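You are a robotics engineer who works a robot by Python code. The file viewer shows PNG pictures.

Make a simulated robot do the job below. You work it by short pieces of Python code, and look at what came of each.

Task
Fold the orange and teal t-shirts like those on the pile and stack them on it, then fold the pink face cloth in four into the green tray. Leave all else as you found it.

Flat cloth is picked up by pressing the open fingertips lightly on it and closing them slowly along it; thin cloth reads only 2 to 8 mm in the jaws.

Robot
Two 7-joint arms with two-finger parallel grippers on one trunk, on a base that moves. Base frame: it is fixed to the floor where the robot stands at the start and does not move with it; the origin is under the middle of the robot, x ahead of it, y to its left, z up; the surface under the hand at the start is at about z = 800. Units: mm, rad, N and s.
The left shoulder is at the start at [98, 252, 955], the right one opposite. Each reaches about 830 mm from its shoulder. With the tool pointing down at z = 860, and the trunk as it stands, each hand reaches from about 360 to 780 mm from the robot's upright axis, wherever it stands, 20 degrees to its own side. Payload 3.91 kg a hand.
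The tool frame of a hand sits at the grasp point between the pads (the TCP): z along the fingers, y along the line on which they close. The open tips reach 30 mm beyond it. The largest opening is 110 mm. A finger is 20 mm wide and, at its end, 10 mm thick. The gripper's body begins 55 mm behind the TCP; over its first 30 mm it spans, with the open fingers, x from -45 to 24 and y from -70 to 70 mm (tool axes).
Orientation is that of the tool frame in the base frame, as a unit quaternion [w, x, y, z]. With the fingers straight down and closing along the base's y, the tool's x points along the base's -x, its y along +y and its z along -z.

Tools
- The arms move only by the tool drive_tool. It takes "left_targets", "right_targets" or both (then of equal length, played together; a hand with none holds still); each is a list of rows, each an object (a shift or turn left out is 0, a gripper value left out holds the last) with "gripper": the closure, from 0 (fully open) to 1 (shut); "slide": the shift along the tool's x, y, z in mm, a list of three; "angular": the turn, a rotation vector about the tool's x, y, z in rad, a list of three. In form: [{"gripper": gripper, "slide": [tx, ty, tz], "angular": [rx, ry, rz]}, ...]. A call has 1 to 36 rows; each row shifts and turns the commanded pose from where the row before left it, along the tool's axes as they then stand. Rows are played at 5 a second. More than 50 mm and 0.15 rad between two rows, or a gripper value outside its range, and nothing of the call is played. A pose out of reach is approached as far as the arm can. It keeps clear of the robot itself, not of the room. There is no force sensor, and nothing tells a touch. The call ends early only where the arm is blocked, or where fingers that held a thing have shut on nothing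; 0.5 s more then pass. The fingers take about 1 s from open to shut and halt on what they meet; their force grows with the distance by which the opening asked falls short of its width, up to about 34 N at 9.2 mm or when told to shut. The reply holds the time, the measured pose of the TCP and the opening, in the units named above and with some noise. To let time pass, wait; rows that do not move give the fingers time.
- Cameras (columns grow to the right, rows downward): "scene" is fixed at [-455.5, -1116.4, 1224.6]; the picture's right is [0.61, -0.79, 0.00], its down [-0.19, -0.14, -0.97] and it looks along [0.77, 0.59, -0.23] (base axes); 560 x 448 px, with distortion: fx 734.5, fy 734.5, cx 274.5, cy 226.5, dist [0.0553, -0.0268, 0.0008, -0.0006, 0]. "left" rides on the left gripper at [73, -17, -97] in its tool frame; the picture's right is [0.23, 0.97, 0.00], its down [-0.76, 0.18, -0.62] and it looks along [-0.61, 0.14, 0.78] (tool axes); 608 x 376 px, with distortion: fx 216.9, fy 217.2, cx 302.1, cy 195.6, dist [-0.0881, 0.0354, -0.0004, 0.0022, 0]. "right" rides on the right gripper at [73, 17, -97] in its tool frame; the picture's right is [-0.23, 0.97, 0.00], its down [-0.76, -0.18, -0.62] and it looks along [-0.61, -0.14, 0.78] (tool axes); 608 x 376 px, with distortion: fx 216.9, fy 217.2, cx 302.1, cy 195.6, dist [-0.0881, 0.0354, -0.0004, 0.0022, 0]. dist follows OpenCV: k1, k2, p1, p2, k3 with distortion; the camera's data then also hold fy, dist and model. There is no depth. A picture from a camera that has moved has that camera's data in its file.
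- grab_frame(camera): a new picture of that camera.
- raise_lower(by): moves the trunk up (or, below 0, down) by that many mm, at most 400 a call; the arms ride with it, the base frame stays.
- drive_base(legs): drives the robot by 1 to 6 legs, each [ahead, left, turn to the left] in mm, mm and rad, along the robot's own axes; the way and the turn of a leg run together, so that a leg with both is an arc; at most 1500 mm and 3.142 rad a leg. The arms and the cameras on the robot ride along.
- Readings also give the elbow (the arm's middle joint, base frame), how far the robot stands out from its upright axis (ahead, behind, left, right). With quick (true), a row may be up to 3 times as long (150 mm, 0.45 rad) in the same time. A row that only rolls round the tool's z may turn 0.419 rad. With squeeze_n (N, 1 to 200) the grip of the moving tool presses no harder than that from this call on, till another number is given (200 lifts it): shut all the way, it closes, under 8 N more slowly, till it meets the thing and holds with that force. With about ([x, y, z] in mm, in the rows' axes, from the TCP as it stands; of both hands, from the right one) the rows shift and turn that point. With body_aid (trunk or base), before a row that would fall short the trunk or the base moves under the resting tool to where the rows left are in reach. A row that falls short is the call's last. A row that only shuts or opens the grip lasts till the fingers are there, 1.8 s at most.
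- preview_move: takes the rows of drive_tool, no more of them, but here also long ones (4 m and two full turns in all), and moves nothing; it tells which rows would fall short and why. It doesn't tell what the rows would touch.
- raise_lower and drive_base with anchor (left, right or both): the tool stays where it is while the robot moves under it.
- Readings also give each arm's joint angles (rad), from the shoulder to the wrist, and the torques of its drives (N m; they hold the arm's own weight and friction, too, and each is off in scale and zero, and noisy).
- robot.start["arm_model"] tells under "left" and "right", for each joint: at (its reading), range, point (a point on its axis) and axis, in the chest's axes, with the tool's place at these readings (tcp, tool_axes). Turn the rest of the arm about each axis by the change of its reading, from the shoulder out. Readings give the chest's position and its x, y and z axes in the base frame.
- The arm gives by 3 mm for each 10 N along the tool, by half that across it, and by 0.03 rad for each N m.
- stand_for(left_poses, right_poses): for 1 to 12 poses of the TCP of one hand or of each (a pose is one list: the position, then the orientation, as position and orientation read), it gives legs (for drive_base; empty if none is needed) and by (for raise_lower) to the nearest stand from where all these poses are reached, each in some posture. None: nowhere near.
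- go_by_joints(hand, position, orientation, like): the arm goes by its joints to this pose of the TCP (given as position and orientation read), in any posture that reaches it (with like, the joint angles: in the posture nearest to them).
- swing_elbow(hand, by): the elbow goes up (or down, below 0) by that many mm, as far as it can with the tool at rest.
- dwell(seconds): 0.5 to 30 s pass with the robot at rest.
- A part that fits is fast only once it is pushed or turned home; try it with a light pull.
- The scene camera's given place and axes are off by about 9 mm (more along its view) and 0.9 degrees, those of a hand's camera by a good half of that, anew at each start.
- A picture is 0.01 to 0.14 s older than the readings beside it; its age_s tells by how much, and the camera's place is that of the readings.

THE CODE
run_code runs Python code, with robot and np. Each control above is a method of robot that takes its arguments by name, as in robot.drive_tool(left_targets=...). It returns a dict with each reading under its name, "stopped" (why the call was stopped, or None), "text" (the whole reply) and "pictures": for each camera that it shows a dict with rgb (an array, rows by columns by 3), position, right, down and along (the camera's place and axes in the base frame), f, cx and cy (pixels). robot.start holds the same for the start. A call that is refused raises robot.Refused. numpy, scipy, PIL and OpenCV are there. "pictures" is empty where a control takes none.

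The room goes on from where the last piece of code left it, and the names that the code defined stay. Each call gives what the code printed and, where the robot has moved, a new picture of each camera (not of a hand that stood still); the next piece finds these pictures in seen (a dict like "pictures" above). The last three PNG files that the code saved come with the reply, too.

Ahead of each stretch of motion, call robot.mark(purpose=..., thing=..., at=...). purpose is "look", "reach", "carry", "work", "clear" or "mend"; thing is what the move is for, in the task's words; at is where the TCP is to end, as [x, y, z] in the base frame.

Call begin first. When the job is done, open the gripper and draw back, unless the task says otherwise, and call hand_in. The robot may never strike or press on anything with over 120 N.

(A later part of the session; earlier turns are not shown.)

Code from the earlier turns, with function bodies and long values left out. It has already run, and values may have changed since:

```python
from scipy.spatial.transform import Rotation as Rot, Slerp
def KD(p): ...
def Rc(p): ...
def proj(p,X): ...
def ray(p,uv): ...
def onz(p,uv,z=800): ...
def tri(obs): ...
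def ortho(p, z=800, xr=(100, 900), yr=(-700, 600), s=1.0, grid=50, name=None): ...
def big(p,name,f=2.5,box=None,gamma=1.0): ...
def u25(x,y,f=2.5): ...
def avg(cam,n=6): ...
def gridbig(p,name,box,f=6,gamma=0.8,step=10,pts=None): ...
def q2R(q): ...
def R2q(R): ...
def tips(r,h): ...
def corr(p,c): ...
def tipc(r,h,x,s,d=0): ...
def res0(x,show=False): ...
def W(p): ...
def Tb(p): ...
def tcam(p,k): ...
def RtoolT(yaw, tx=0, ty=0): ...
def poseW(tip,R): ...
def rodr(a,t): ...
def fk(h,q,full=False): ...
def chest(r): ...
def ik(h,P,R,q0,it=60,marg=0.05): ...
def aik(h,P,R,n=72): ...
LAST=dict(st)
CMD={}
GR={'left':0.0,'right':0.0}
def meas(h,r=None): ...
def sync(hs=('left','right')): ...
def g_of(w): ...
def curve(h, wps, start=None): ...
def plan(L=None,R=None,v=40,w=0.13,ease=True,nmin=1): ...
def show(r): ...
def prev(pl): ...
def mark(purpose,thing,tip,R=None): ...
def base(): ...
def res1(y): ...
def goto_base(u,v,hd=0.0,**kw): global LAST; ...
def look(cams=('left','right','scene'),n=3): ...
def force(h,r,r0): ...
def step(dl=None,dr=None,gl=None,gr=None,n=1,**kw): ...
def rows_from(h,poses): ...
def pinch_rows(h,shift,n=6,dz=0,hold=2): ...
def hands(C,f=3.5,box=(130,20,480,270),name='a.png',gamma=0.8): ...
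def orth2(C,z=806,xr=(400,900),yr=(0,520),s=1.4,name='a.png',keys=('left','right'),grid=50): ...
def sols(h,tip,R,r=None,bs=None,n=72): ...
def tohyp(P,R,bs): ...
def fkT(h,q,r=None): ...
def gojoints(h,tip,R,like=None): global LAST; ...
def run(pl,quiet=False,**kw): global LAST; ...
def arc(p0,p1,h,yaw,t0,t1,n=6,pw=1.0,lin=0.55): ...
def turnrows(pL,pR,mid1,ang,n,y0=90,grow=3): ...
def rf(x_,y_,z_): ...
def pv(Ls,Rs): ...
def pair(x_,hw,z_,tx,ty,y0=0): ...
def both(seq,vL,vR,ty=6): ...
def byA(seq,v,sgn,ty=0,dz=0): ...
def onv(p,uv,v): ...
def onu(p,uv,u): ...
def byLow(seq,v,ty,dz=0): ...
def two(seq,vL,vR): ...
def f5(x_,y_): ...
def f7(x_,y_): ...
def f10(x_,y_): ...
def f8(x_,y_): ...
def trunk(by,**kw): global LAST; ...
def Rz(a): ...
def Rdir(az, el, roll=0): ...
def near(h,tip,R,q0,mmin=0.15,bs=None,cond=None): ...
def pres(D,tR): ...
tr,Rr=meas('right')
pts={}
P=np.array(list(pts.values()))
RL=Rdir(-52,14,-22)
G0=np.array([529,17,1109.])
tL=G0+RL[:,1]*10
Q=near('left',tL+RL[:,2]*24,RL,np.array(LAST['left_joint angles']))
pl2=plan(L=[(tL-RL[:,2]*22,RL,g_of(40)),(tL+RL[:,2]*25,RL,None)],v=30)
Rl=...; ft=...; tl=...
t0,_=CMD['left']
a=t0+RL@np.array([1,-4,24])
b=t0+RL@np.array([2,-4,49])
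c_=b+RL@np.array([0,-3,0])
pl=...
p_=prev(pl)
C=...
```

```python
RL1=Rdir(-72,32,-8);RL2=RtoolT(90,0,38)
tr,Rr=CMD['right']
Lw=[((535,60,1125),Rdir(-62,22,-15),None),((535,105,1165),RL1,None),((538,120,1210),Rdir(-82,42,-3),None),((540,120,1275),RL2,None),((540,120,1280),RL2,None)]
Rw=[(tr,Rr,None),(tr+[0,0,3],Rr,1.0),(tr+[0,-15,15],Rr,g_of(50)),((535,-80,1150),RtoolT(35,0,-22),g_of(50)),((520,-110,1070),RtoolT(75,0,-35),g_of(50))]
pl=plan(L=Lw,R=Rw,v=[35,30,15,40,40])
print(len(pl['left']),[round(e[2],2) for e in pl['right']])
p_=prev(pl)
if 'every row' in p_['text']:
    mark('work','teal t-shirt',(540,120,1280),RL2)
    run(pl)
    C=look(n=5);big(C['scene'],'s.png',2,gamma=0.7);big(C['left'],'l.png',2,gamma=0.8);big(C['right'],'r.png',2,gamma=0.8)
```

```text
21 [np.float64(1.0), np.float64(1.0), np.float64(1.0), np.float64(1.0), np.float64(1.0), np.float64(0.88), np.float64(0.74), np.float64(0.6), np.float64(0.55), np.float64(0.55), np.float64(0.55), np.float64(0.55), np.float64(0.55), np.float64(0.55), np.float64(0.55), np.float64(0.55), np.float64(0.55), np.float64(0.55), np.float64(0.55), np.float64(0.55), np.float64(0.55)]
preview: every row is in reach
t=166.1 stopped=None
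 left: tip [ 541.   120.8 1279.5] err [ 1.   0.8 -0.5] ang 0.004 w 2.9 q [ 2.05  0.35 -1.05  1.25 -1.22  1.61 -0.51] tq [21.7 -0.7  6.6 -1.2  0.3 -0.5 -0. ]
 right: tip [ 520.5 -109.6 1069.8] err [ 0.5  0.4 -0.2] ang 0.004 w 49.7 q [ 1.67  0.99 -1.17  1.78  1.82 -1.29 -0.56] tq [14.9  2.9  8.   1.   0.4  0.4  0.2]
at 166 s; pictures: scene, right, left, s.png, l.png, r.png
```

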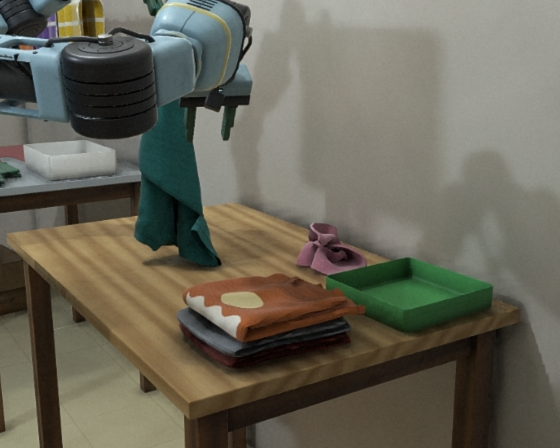

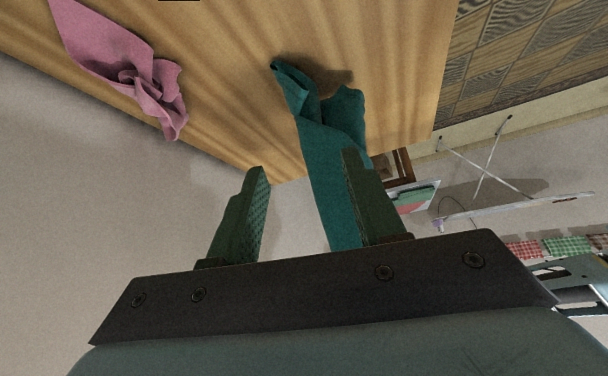

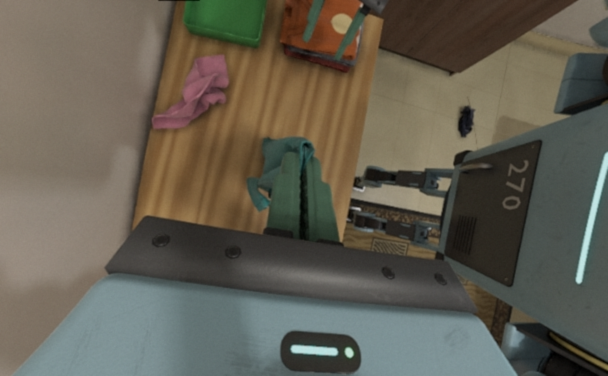

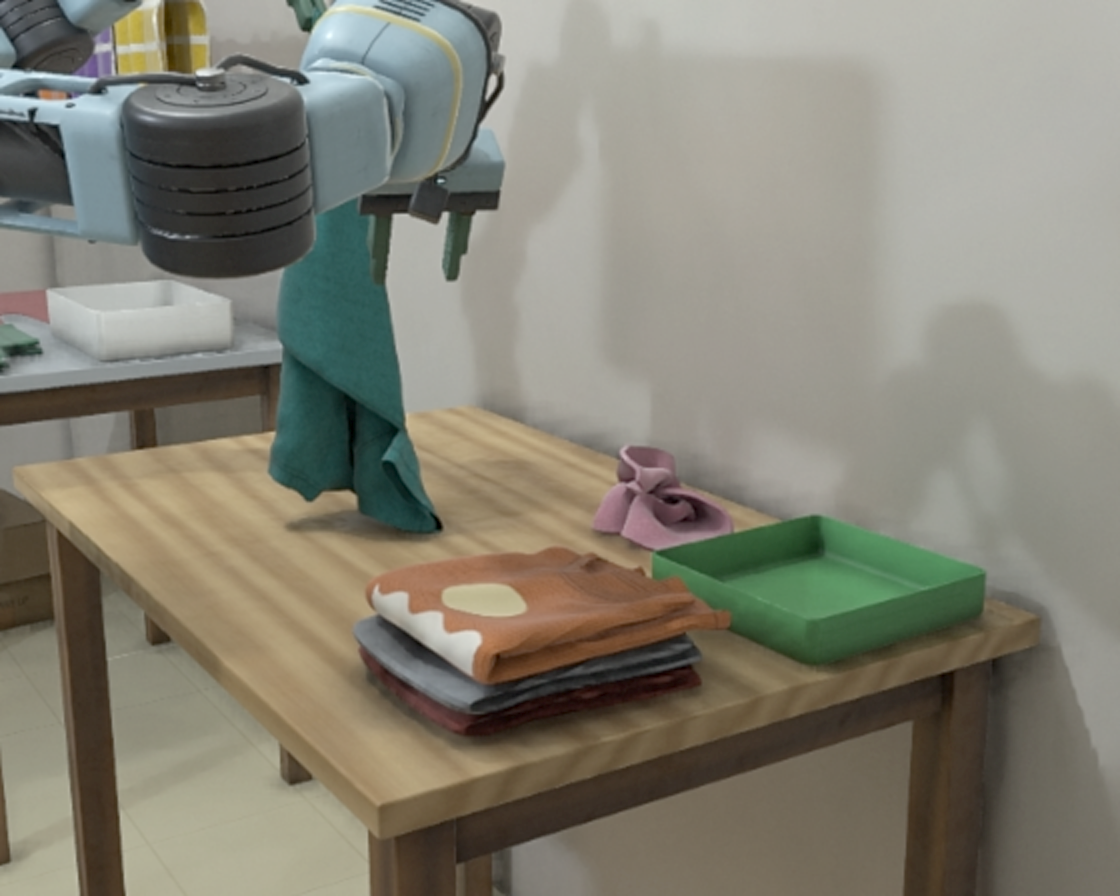

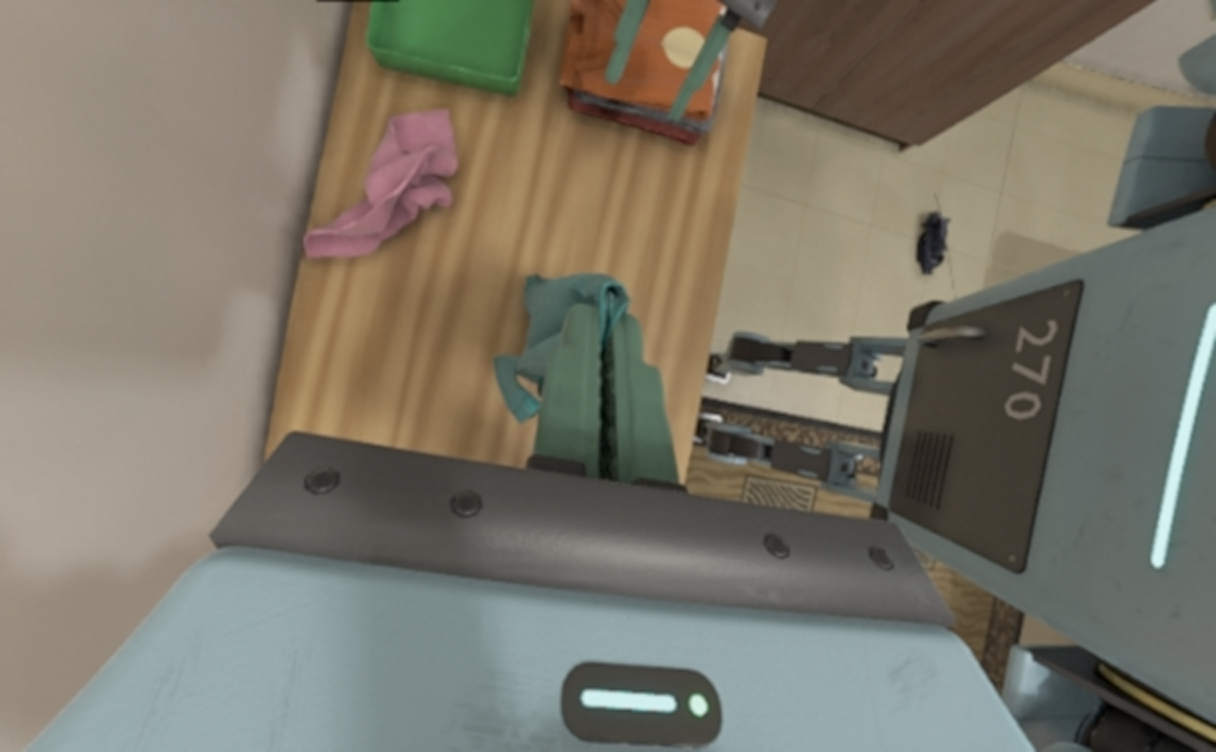

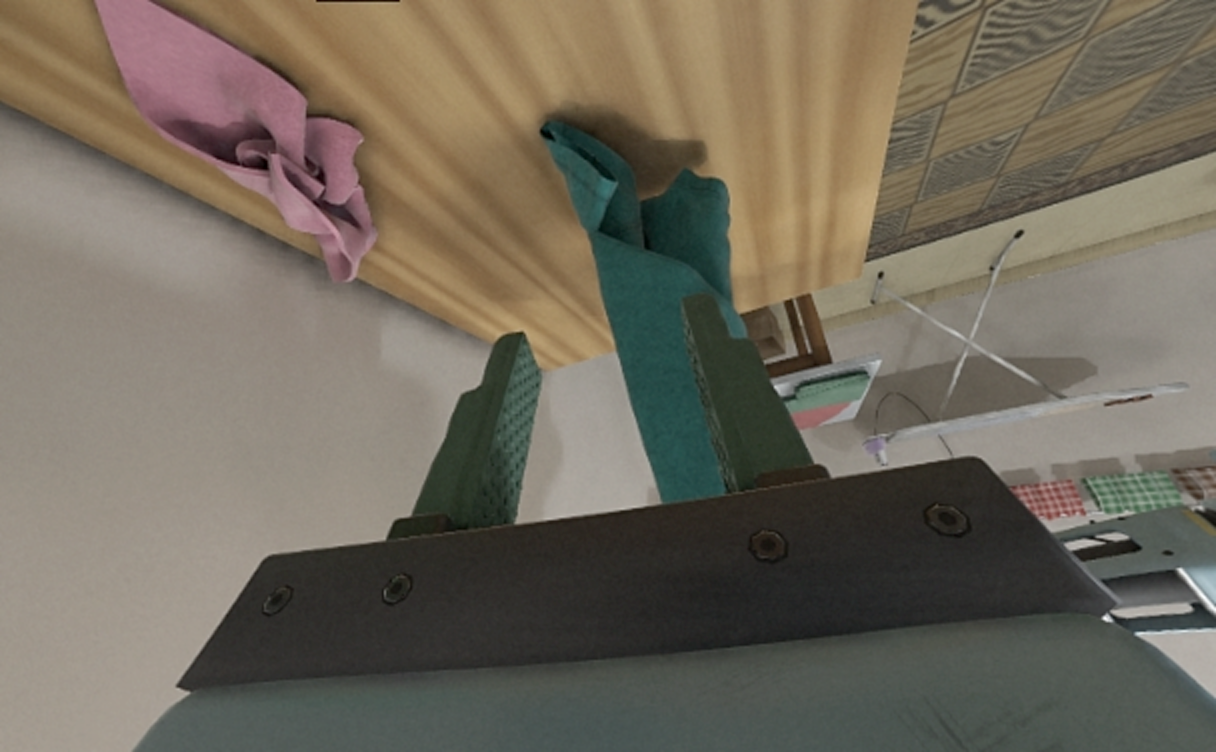

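```python
C=look(n=8);TE=C
gridbig(C['scene'],'s.png',(110,90,240,280),f=6,gamma=0.55)
gridbig(C['left'],'l.png',(230,120,370,240),f=7,gamma=0.6)
gridbig(C['right'],'r.png',(250,40,420,260),f=5,gamma=0.55)
```

```text
at 167 s; pictures: s.png, l.png, r.png
```

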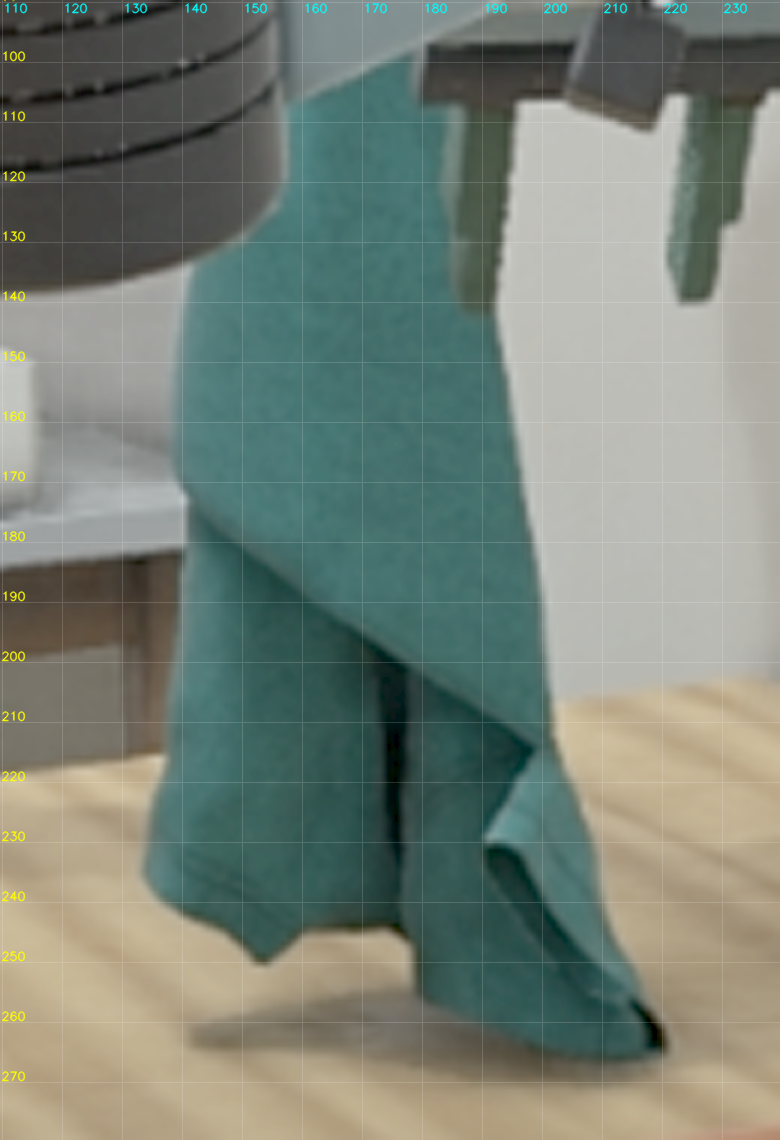

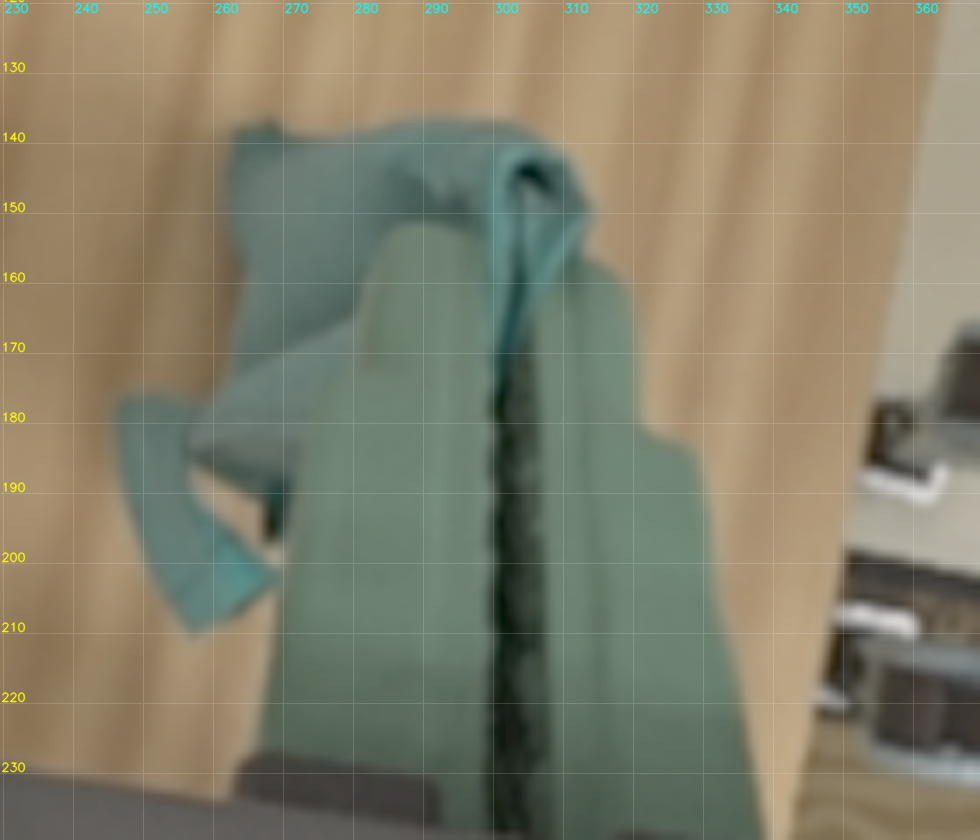

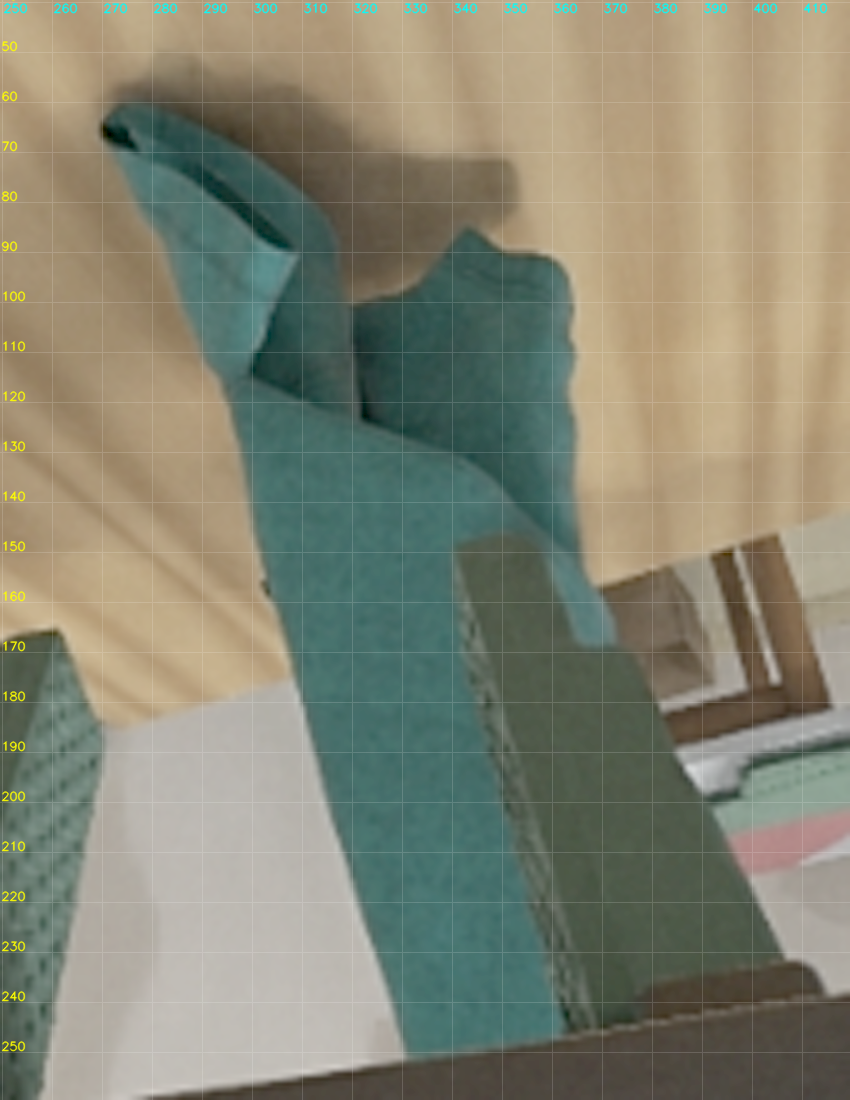

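```python
qL=np.array(LAST['left_joint angles']);qR=np.array(LAST['right_joint angles'])
RL3=RtoolT(225,0,25);RR3=RtoolT(50,0,-58)
print(near('left',(640,140,1305),RL3,qL),near('right',(520,-30,1030),RR3,qR))
Lw=[((590,130,1300),RtoolT(157,0,30),None),((640,140,1305),RL3,None)]
Rw=[((520,-75,1050),RtoolT(62,0,-46),None),((520,-30,1030),RR3,None)]
pl=plan(L=Lw,R=Rw,v=30)
print(len(pl['left']))
p_=prev(pl)
if 'every row' in p_['text']:
    mark('reach','second hem corner of the teal t-shirt',(520,-30,1030),RR3)
    run(pl)
    C=look(n=5);big(C['scene'],'s.png',2,gamma=0.7);big(C['left'],'l.png',2,gamma=0.8);big(C['right'],'r.png',2,gamma=0.8)
```

```text
(None, None) (array([ 1.189,  0.984, -0.952,  2.15 ,  1.102, -0.775,  0.194]), np.float64(0.36354532501976733))
20
preview: left hand would fall short: row 19, 20 (row 19: the arm would meet the robot's body; short by 6.0 mm and 0.122 rad; no clear posture reaches the last pose from here; it does with the base 100.0 mm ahead and 0.0 to the left; it does with the tool turned by [-0.157, -0.471, -0.157] rad about the base axes; with body_aid the robot looks for a place from which the rows are in reach)
at 167 s; pictures: scene
```

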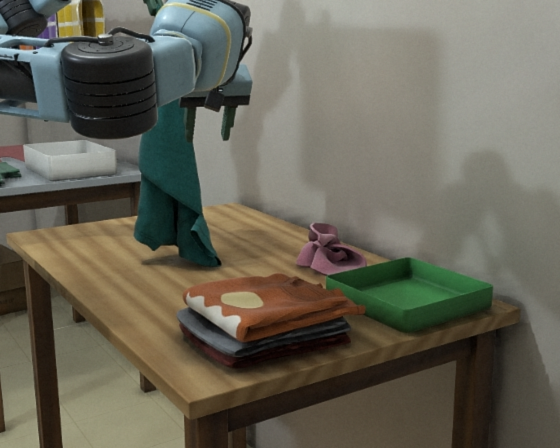

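```python
def Rt(yaw,tilt,az):
    # tool of given yaw, leaned by tilt so that the fingers point toward azimuth az
    ax=np.array([np.sin(np.radians(az)),-np.cos(np.radians(az)),0])
    return Rot.from_rotvec(ax*np.radians(tilt)).as_matrix()@RtoolT(yaw)
print(Rt(90,38,-90).round(2),RtoolT(90,0,38).round(2))
for P in((640,140,1300),(620,200,1300)):
  for tilt in(30,40,50):
    for az in(-30,0,30):
        q,m=near('left',P,Rt(225,tilt,az),qL,mmin=0.05)
        print(P,tilt,az,None if q is None else (q.round(2),m.round(2)))
```

```text
[[-0.   -1.    0.  ]
 [-0.79  0.   -0.62]
 [ 0.62 -0.   -0.79]] [[-0.   -1.   -0.  ]
 [-0.79  0.   -0.62]
 [ 0.62  0.   -0.79]]
(640, 140, 1300) 30 -30 (array([ 2.26,  0.2 , -1.28,  1.01, -1.61,  1.57,  1.65]), np.float64(0.43))
(640, 140, 1300) 30 0 (array([ 2.29,  0.09, -1.32,  0.97, -1.8 ,  1.7 ,  1.65]), np.float64(0.3))
(640, 140, 1300) 30 30 (array([ 2.36, -0.14, -1.45,  0.62, -1.85,  1.82,  1.46]), np.float64(0.18))
(640, 140, 1300) 40 -30 (array([ 2.1 ,  0.28, -1.07,  1.27, -1.85,  1.54,  1.75]), np.float64(0.47))
(640, 140, 1300) 40 0 (array([ 2.18,  0.15, -1.19,  1.22, -2.06,  1.71,  1.75]), np.float64(0.29))
(640, 140, 1300) 40 30 (array([ 2.31, -0.07, -1.41,  0.89, -2.04,  1.85,  1.59]), np.float64(0.16))
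(640, 140, 1300) 50 -30 (array([ 1.91,  0.29, -0.85,  1.47, -2.11,  1.54,  1.78]), np.float64(0.47))
(640, 140, 1300) 50 0 (array([ 2.04,  0.17, -1.05,  1.42, -2.34,  1.75,  1.77]), np.float64(0.26))
(640, 140, 1300) 50 30 (array([ 2.24, -0.04, -1.35,  1.07, -2.28,  1.9 ,  1.65]), np.float64(0.11))
(620, 200, 1300) 30 -30 (array([ 2.23,  0.38, -1.24,  1.22, -1.6 ,  1.62,  1.68]), np.float64(0.38))
(620, 200, 1300) 30 0 (array([ 2.23,  0.27, -1.21,  1.22, -1.85,  1.8 ,  1.68]), np.float64(0.21))
(620, 200, 1300) 30 30 (array([ 2.34,  0.12, -1.42,  1.02, -1.82,  1.89,  1.58]), np.float64(0.11))
(620, 200, 1300) 40 -30 (array([ 2.1 ,  0.46, -1.08,  1.44, -1.77,  1.55,  1.76]), np.float64(0.45))
(620, 200, 1300) 40 0 (array([ 2.09,  0.3 , -1.05,  1.43, -2.11,  1.83,  1.72]), np.float64(0.17))
(620, 200, 1300) 40 30 (array([ 2.26,  0.15, -1.33,  1.2 , -2.06,  1.95,  1.65]), np.float64(0.06))
(620, 200, 1300) 50 -30 (array([ 1.88,  0.46, -0.82,  1.61, -2.02,  1.57,  1.77]), np.float64(0.44))
(620, 200, 1300) 50 0 (array([ 1.98,  0.33, -0.97,  1.61, -2.32,  1.83,  1.75]), np.float64(0.18))
(620, 200, 1300) 50 30 (array([ 2.27,  0.18, -1.4 ,  1.35, -2.16,  1.93,  1.73]), np.float64(0.08))
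at 167 s; pictures: none, as the robot has not moved
```

```python
RL3=Rt(225,30,-10)
Lw=[((590,130,1297),Rt(157,32,-50),None),((640,140,1300),RL3,None)]
pl=plan(L=Lw,R=Rw,v=30)
print(len(pl['left']))
p_=prev(pl)
if 'every row' in p_['text']:
    mark('reach','second hem corner of the teal t-shirt',(520,-30,1030),RR3)
    run(pl)
    C=look(n=5);big(C['scene'],'s.png',2,gamma=0.7);big(C['left'],'l.png',2,gamma=0.8);big(C['right'],'r.png',2,gamma=0.8)
```

```text
19
preview: every row is in reach
t=171.1 stopped=None
 left: tip [ 640.7  140.9 1299.4] err [ 0.7  0.9 -0.6] ang 0.003 w 2.9 q [ 2.33  0.15 -1.43  1.01 -1.64  1.59  1.67] tq [21.2  1.3  5.9 -2.6 -0.4 -0.4 -0. ]
 right: tip [ 520.1  -29.7 1030. ] err [ 0.1  0.3 -0. ] ang 0.005 w 49.7 q [ 1.4   1.04 -1.21  2.14  1.1  -0.66  0.28] tq [12.5  4.   7.4  1.4 -0.1  0.8  0.1]
at 171 s; pictures: scene, right, left, s.png, l.png, r.png
```

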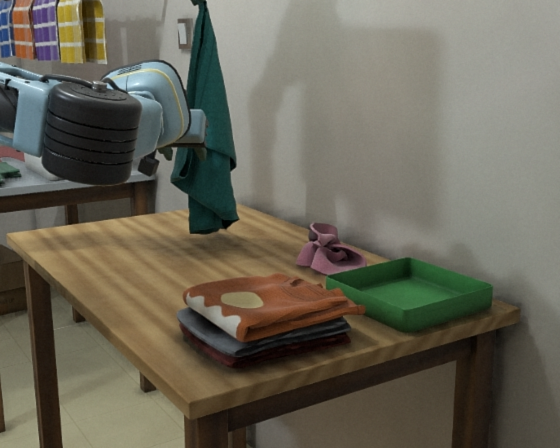

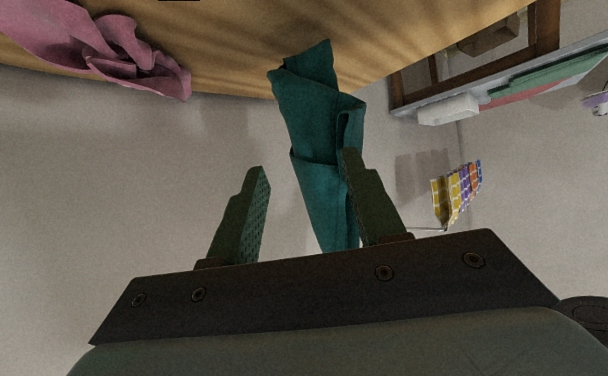

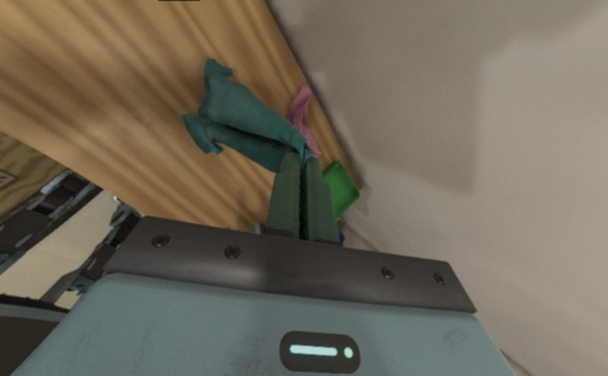

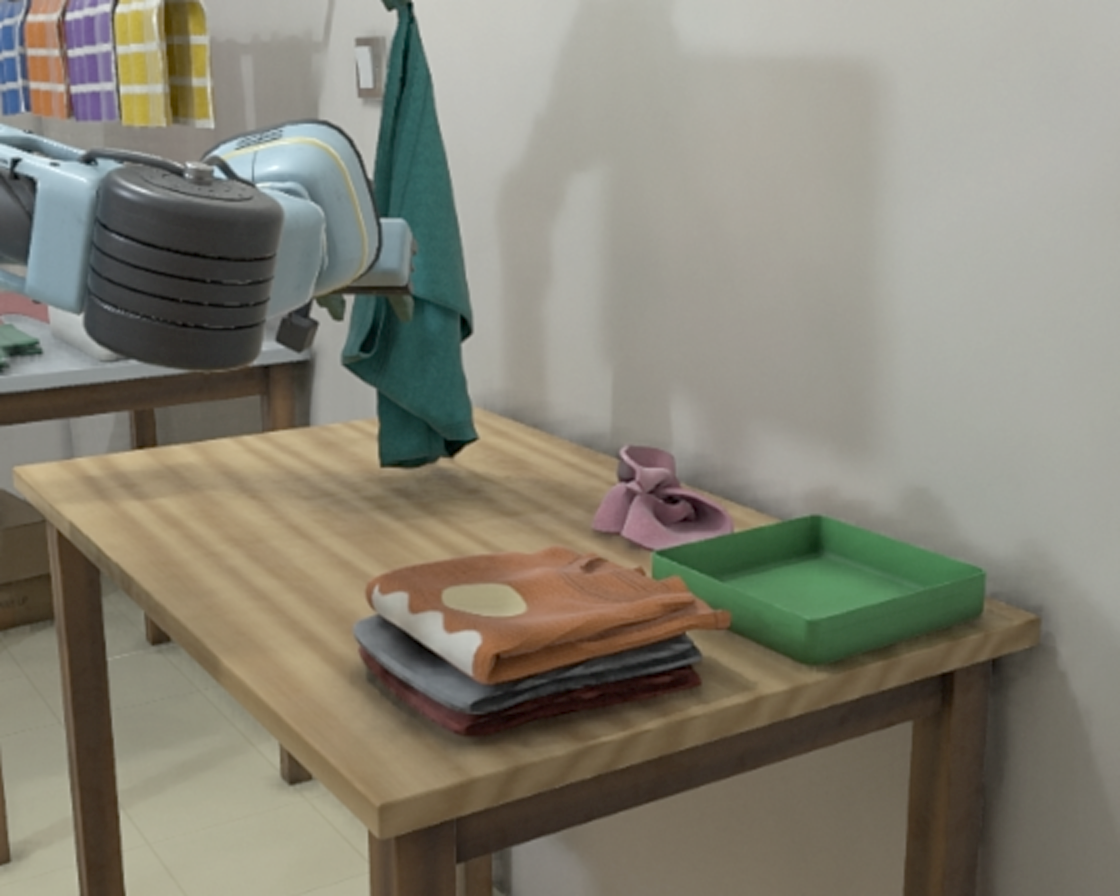

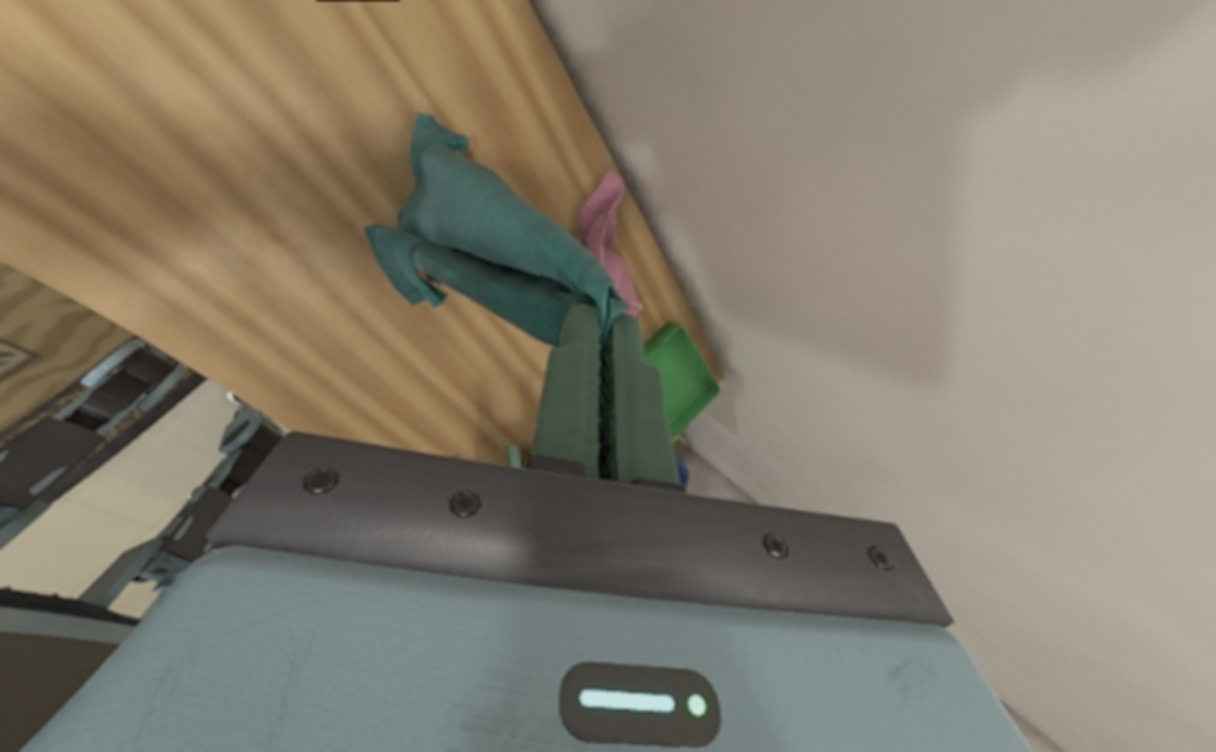

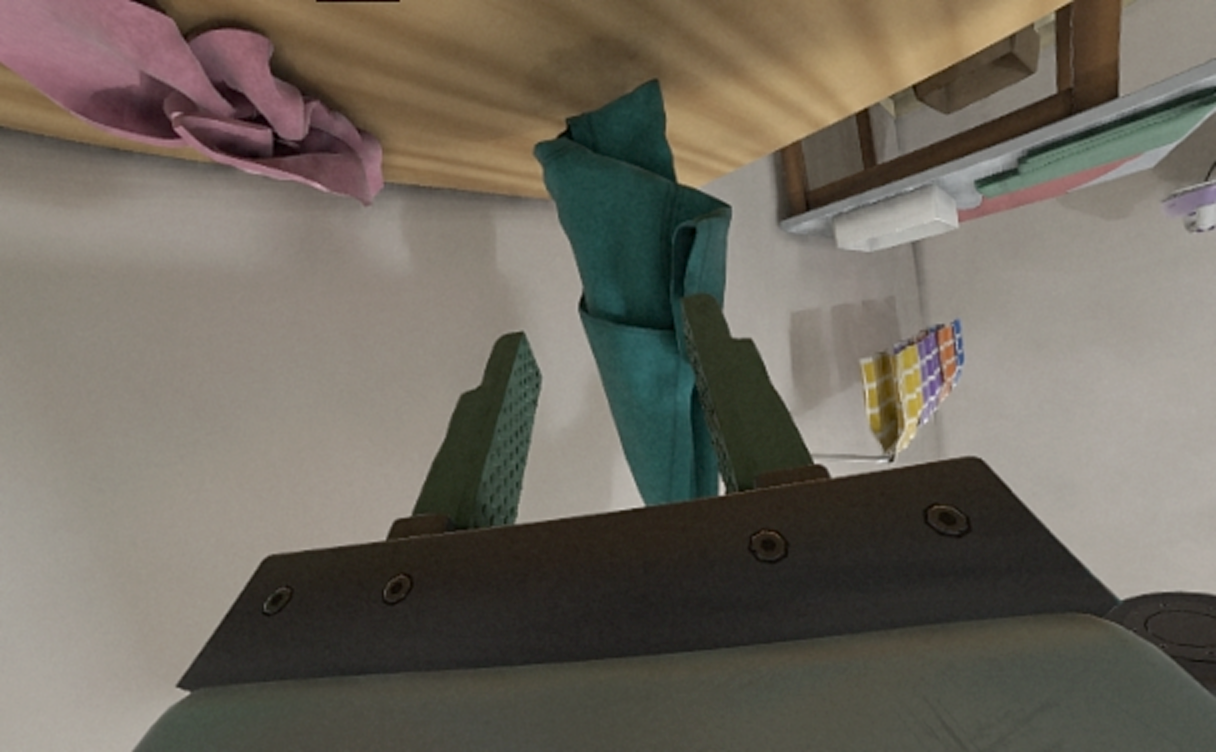

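```python
C=look(n=10);TF=C
gridbig(C['scene'],'s.png',(160,60,260,240),f=6,gamma=0.5)
gridbig(C['left'],'l.png',(170,45,330,190),f=6,gamma=0.6)
gridbig(C['right'],'r.png',(255,30,385,260),f=5,gamma=0.5)
for k in C: print(k,C[k]['position'].round(0))
```

```text
left [ 614.  220. 1426.]
right [ 415. -129. 1035.]
scene [  -30. -1196.  1229.]
at 172 s; pictures: s.png, l.png, r.png
```

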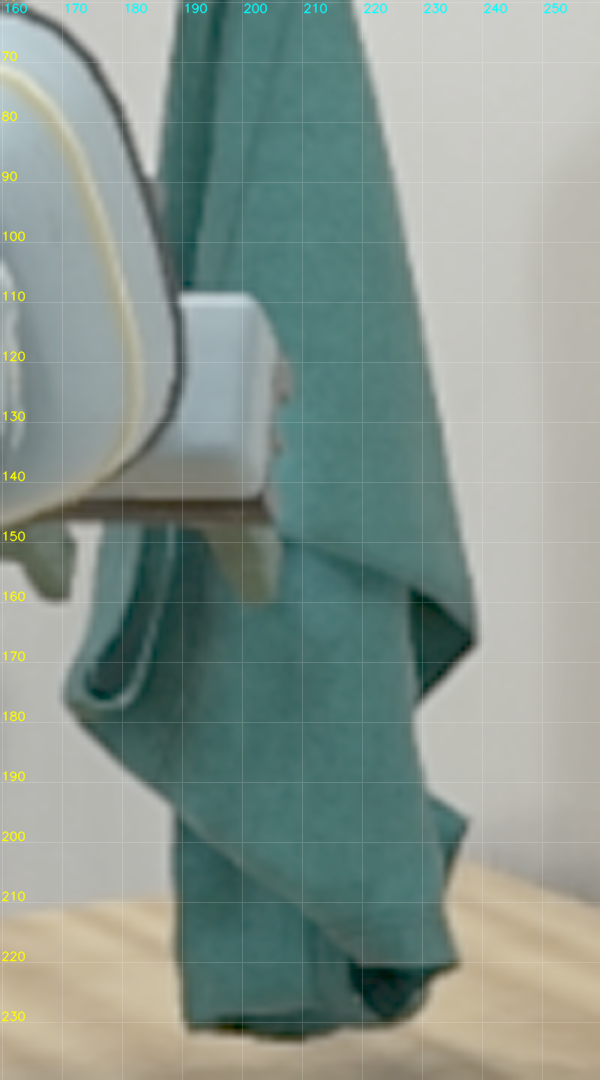

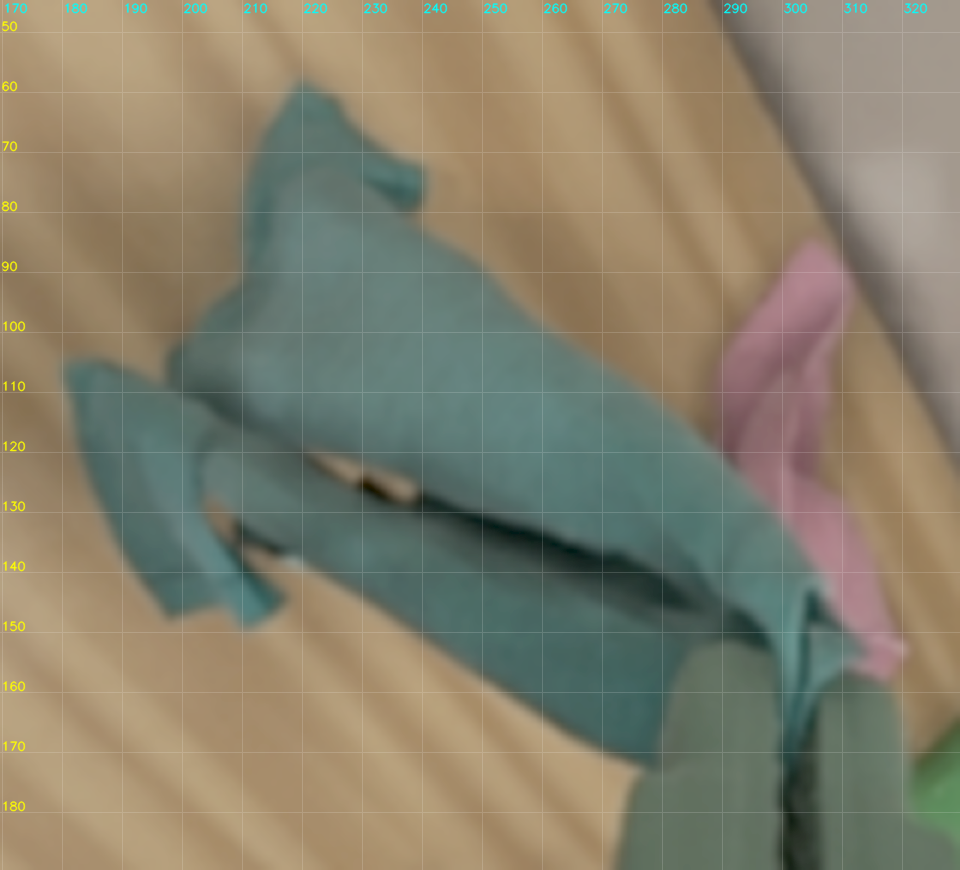

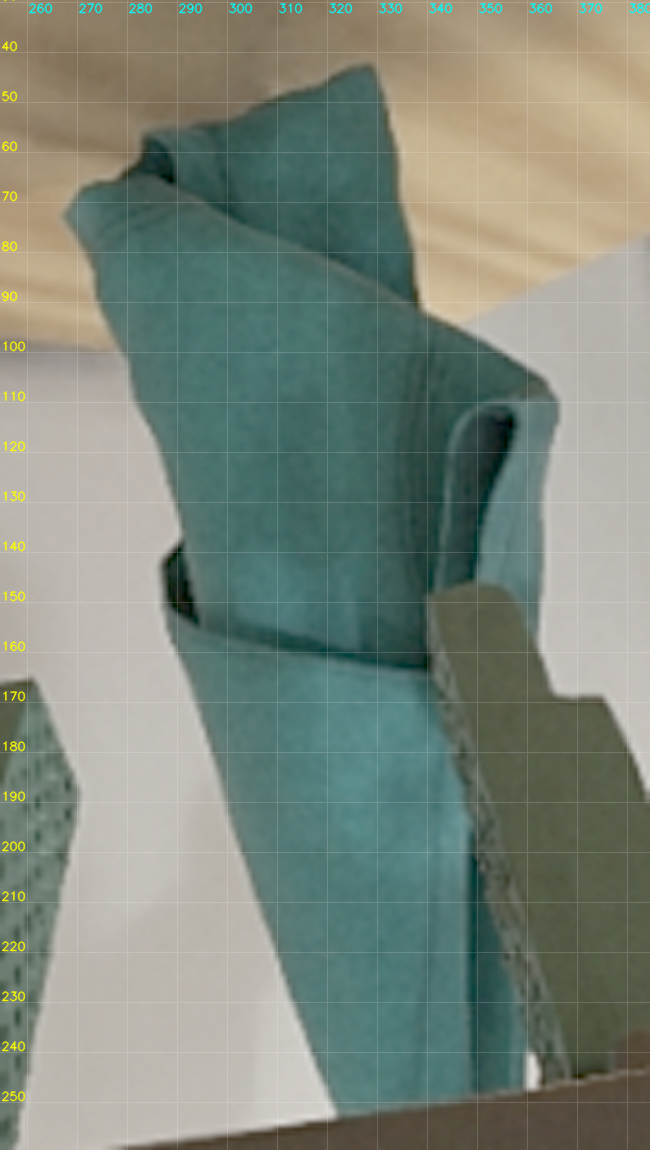

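```python
def tricurve(c1,uv,c2,poly):
    poly=np.array(poly,float);best=None
    for a,b in zip(poly[:-1],poly[1:]):
        for f in np.linspace(0,1,41):
            X,e=tri([(c1,uv),(c2,a+(b-a)*f)])
            if best is None or e[0]<best[1][0]: best=(X.round(1),e,(a+(b-a)*f).round(1))
    return best
cB,e=tri([(C['right'],(347,164)),(C['scene'],(188,143))]);print('corner',cB.round(1),e,proj(C['left'],cB).round(0))
for uv in((349,200),(349,220),(349,245)):
    print('hem',tricurve(C['right'],uv,C['scene'],[(188,143),(192,108),(197,62)]))
for uv in((330,162),(315,160),(297,156)):
    print('seam',tricurve(C['right'],uv,C['scene'],[(188,143),(206,149),(228,158),(238,165)]))
print('sleeve tip',tri([(C['right'],(354,110)),(C['scene'],(177,177)),(C['left'],(198,147))]))
print('sleeve tip',tri([(C['right'],(354,110)),(C['scene'],(177,177))]))
print('sleeve fold',tri([(C['right'],(365,110)),(C['scene'],(170,176)),(C['left'],(182,106))]))
print('sleeve edge',tricurve(C['right'],(342,145),C['scene'],[(184,172),(188,155),(189,140)]))
print('sleeve edge2',tricurve(C['right'],(350,143),C['scene'],[(176,170),(182,158),(184,140)]))
print('near seam',tricurve(C['right'],(359,240),C['scene'],[(185,110),(186,90),(189,60)]))
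print('collar',tri([(C['right'],(268,72)),(C['scene'],(236,220))]))
```

```text
corner [ 599.1  132.9 1026.7] [0.3, 0.3] [211. 138.]
hem (array([ 611.9,  140.6, 1080.5]), [0.2, 0.2], array([191.2, 115. ]))
hem (array([ 613.9,  134.8, 1110.4]), [0.2, 0.2], array([192.9, 100. ]))
hem (array([ 616.8,  128.6, 1148.3]), [0.1, 0.1], array([195. ,  80.4]))
seam (array([ 615.9,  116.7, 1019.6]), [0.0, 0.0], array([199.2, 146.8]))
seam (array([ 630.7,  102.3, 1012.9]), [0.1, 0.1], array([209.3, 150.4]))
seam (array([ 655.7,   92. , 1001.1]), [0.1, 0.1], array([223., 156.]))
sleeve tip (array([567.066, 122.533, 961.935]), [0.8, 1.1, 0.4])
sleeve tip (array([568.721, 125.209, 961.254]), [0.9, 0.9])
sleeve fold (array([592.433, 196.104, 948.656]), [2.3, 6.6, 7.1])
sleeve edge (array([ 588.1,  113.7, 1001.5]), [0.1, 0.1], array([187.5, 157.1]))
sleeve edge2 (array([ 578.5,  118.5, 1001.1]), [0.1, 0.1], array([182. , 157.6]))
near seam (array([ 602. ,  135.6, 1141.5]), [0.0, 0.0], array([186.6,  84. ]))
collar (array([677.121,  83.51 , 867.191]), [1.2, 1.2])
at 172 s; pictures: none, as the robot has not moved
```

```python
for uv in((198,147),(192,138),(186,126),(182,110)):
    print(uv,onz(C['left'],uv,960).round(0),onz(C['left'],uv,950).round(0))
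for uv in((210,149),(216,145),(203,130),(197,118)):
    print(uv,onz(C['left'],uv,1040).round(0),onz(C['left'],uv,1000).round(0))
print(tricurve(C['left'],(186,126),C['scene'],[(177,177),(170,176),(175,182),(188,193)]))
print(tricurve(C['left'],(182,107),C['scene'],[(177,177),(170,176),(175,182),(188,193)]))
print(tricurve(C['left'],(182,107),C['right'],[(354,110),(365,110),(362,105),(339,92)]))
for uv in((357,114),(352,130),(346,116),(343,130)):
    print(uv,tricurve(C['right'],uv,C['scene'],[(174,174),(176,168),(182,158),(184,145)] if uv[0]>350 else [(177,177),(183,174),(186,165),(189,148)]))
```

```text
(198, 147) [566. 122. 960.] [565. 120. 950.]
(192, 138) [571. 142. 960.] [570. 140. 950.]
(186, 126) [579. 165. 960.] [578. 164. 950.]
(182, 110) [594. 189. 960.] [594. 188. 950.]
(210, 149) [ 586.  124. 1040.] [ 583.  114. 1000.]
(216, 145) [ 598.  122. 1040.] [ 597.  112. 1000.]
(203, 130) [ 600.  154. 1040.] [ 598.  147. 1000.]
(197, 118) [ 606.  173. 1040.] [ 605.  168. 1000.]
(array([578.7, 164.3, 956. ]), [0.1, 0.1], array([173.3, 176.5]))
(array([597.8, 192. , 948.9]), [0.1, 0.1], array([176.3, 176.9]))
(array([597.6, 191.8, 944.8]), [0.0, 0.0], array([360., 110.]))
(357, 114) (array([555.6, 109.1, 971.5]), [0.4, 0.4], array([174., 174.]))
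(352, 130) (array([558.2,  96.5, 990.1]), [0.0, 0.0], array([177.5, 165.5]))
(346, 116) (array([570.6, 108.3, 968.7]), [0.0, 0.0], array([181.2, 174.9]))
(343, 130) (array([583.6, 115.4, 982.5]), [0.0, 0.0], array([185.4, 166.8]))
at 172 s; pictures: none, as the robot has not moved
```

```python
RS=RtoolT(70,0,-70)
print(RS.round(2))
GS=np.array([567,118,981.])
print(near('right',GS+RS[:,2]*30,RS,np.array(LAST['right_joint angles'])))
pl=plan(R=[(GS-RS[:,2]*85+[0,0,-5],RtoolT(64,0,-66),g_of(56)),(GS-RS[:,2]*30,RS,None)],v=35)
pl2=plan(R=[(GS-RS[:,2]*85,RtoolT(64,0,-66),g_of(56)),(GS-RS[:,2]*30,RS,None),(GS+RS[:,2]*32,RS,None)],v=35)
p_=prev(pl2)
if 'every row' in p_['text']:
    mark('reach','sleeve of the teal t-shirt',GS+RS[:,2]*30,RS)
    run(pl)
    C=look(n=6)
    tr,Rr=meas('right');ft=np.array([tr+Rr@np.array([sx,sy,60]) for sx in(10,-10) for sy in(-28,0,28)])
    gridbig(C['scene'],'s.png',(130,100,260,240),f=6,gamma=0.5,pts=proj(C['scene'],ft))
    gridbig(C['left'],'l.png',(150,70,310,230),f=6,gamma=0.6,pts=proj(C['left'],ft))
    gridbig(C['right'],'r.png',(200,30,400,260),f=4,gamma=0.5,pts=proj(C['right'],ft))
```

```text
[[-0.12 -0.94  0.32]
 [-0.32  0.34  0.88]
 [-0.94  0.   -0.34]]
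(array([ 1.207,  0.467, -1.09 ,  1.563,  1.561, -0.551, -0.625]), np.float64(0.8680502946585702))
preview: every row is in reach
t=173.8 stopped=None
 left: tip [ 640.6  140.6 1299.5] err [ 0.6  0.6 -0.5] ang 0.005 w 2.9 q [ 2.34  0.15 -1.42  1.01 -1.64  1.59  1.67] tq [20.9  1.9  5.8 -2.8 -0.4 -0.4  0. ]
 right: tip [557.3  91.5 991.1] err [-0.1  0.  -0.1] ang 0.003 w 56.9 q [ 1.34  0.68 -1.26  1.72  1.74 -0.44 -0.64] tq [16.7  3.2  7.8  3.4  0.3  0.7  0.2]
at 174 s; pictures: scene, right, s.png, l.png, r.png
```

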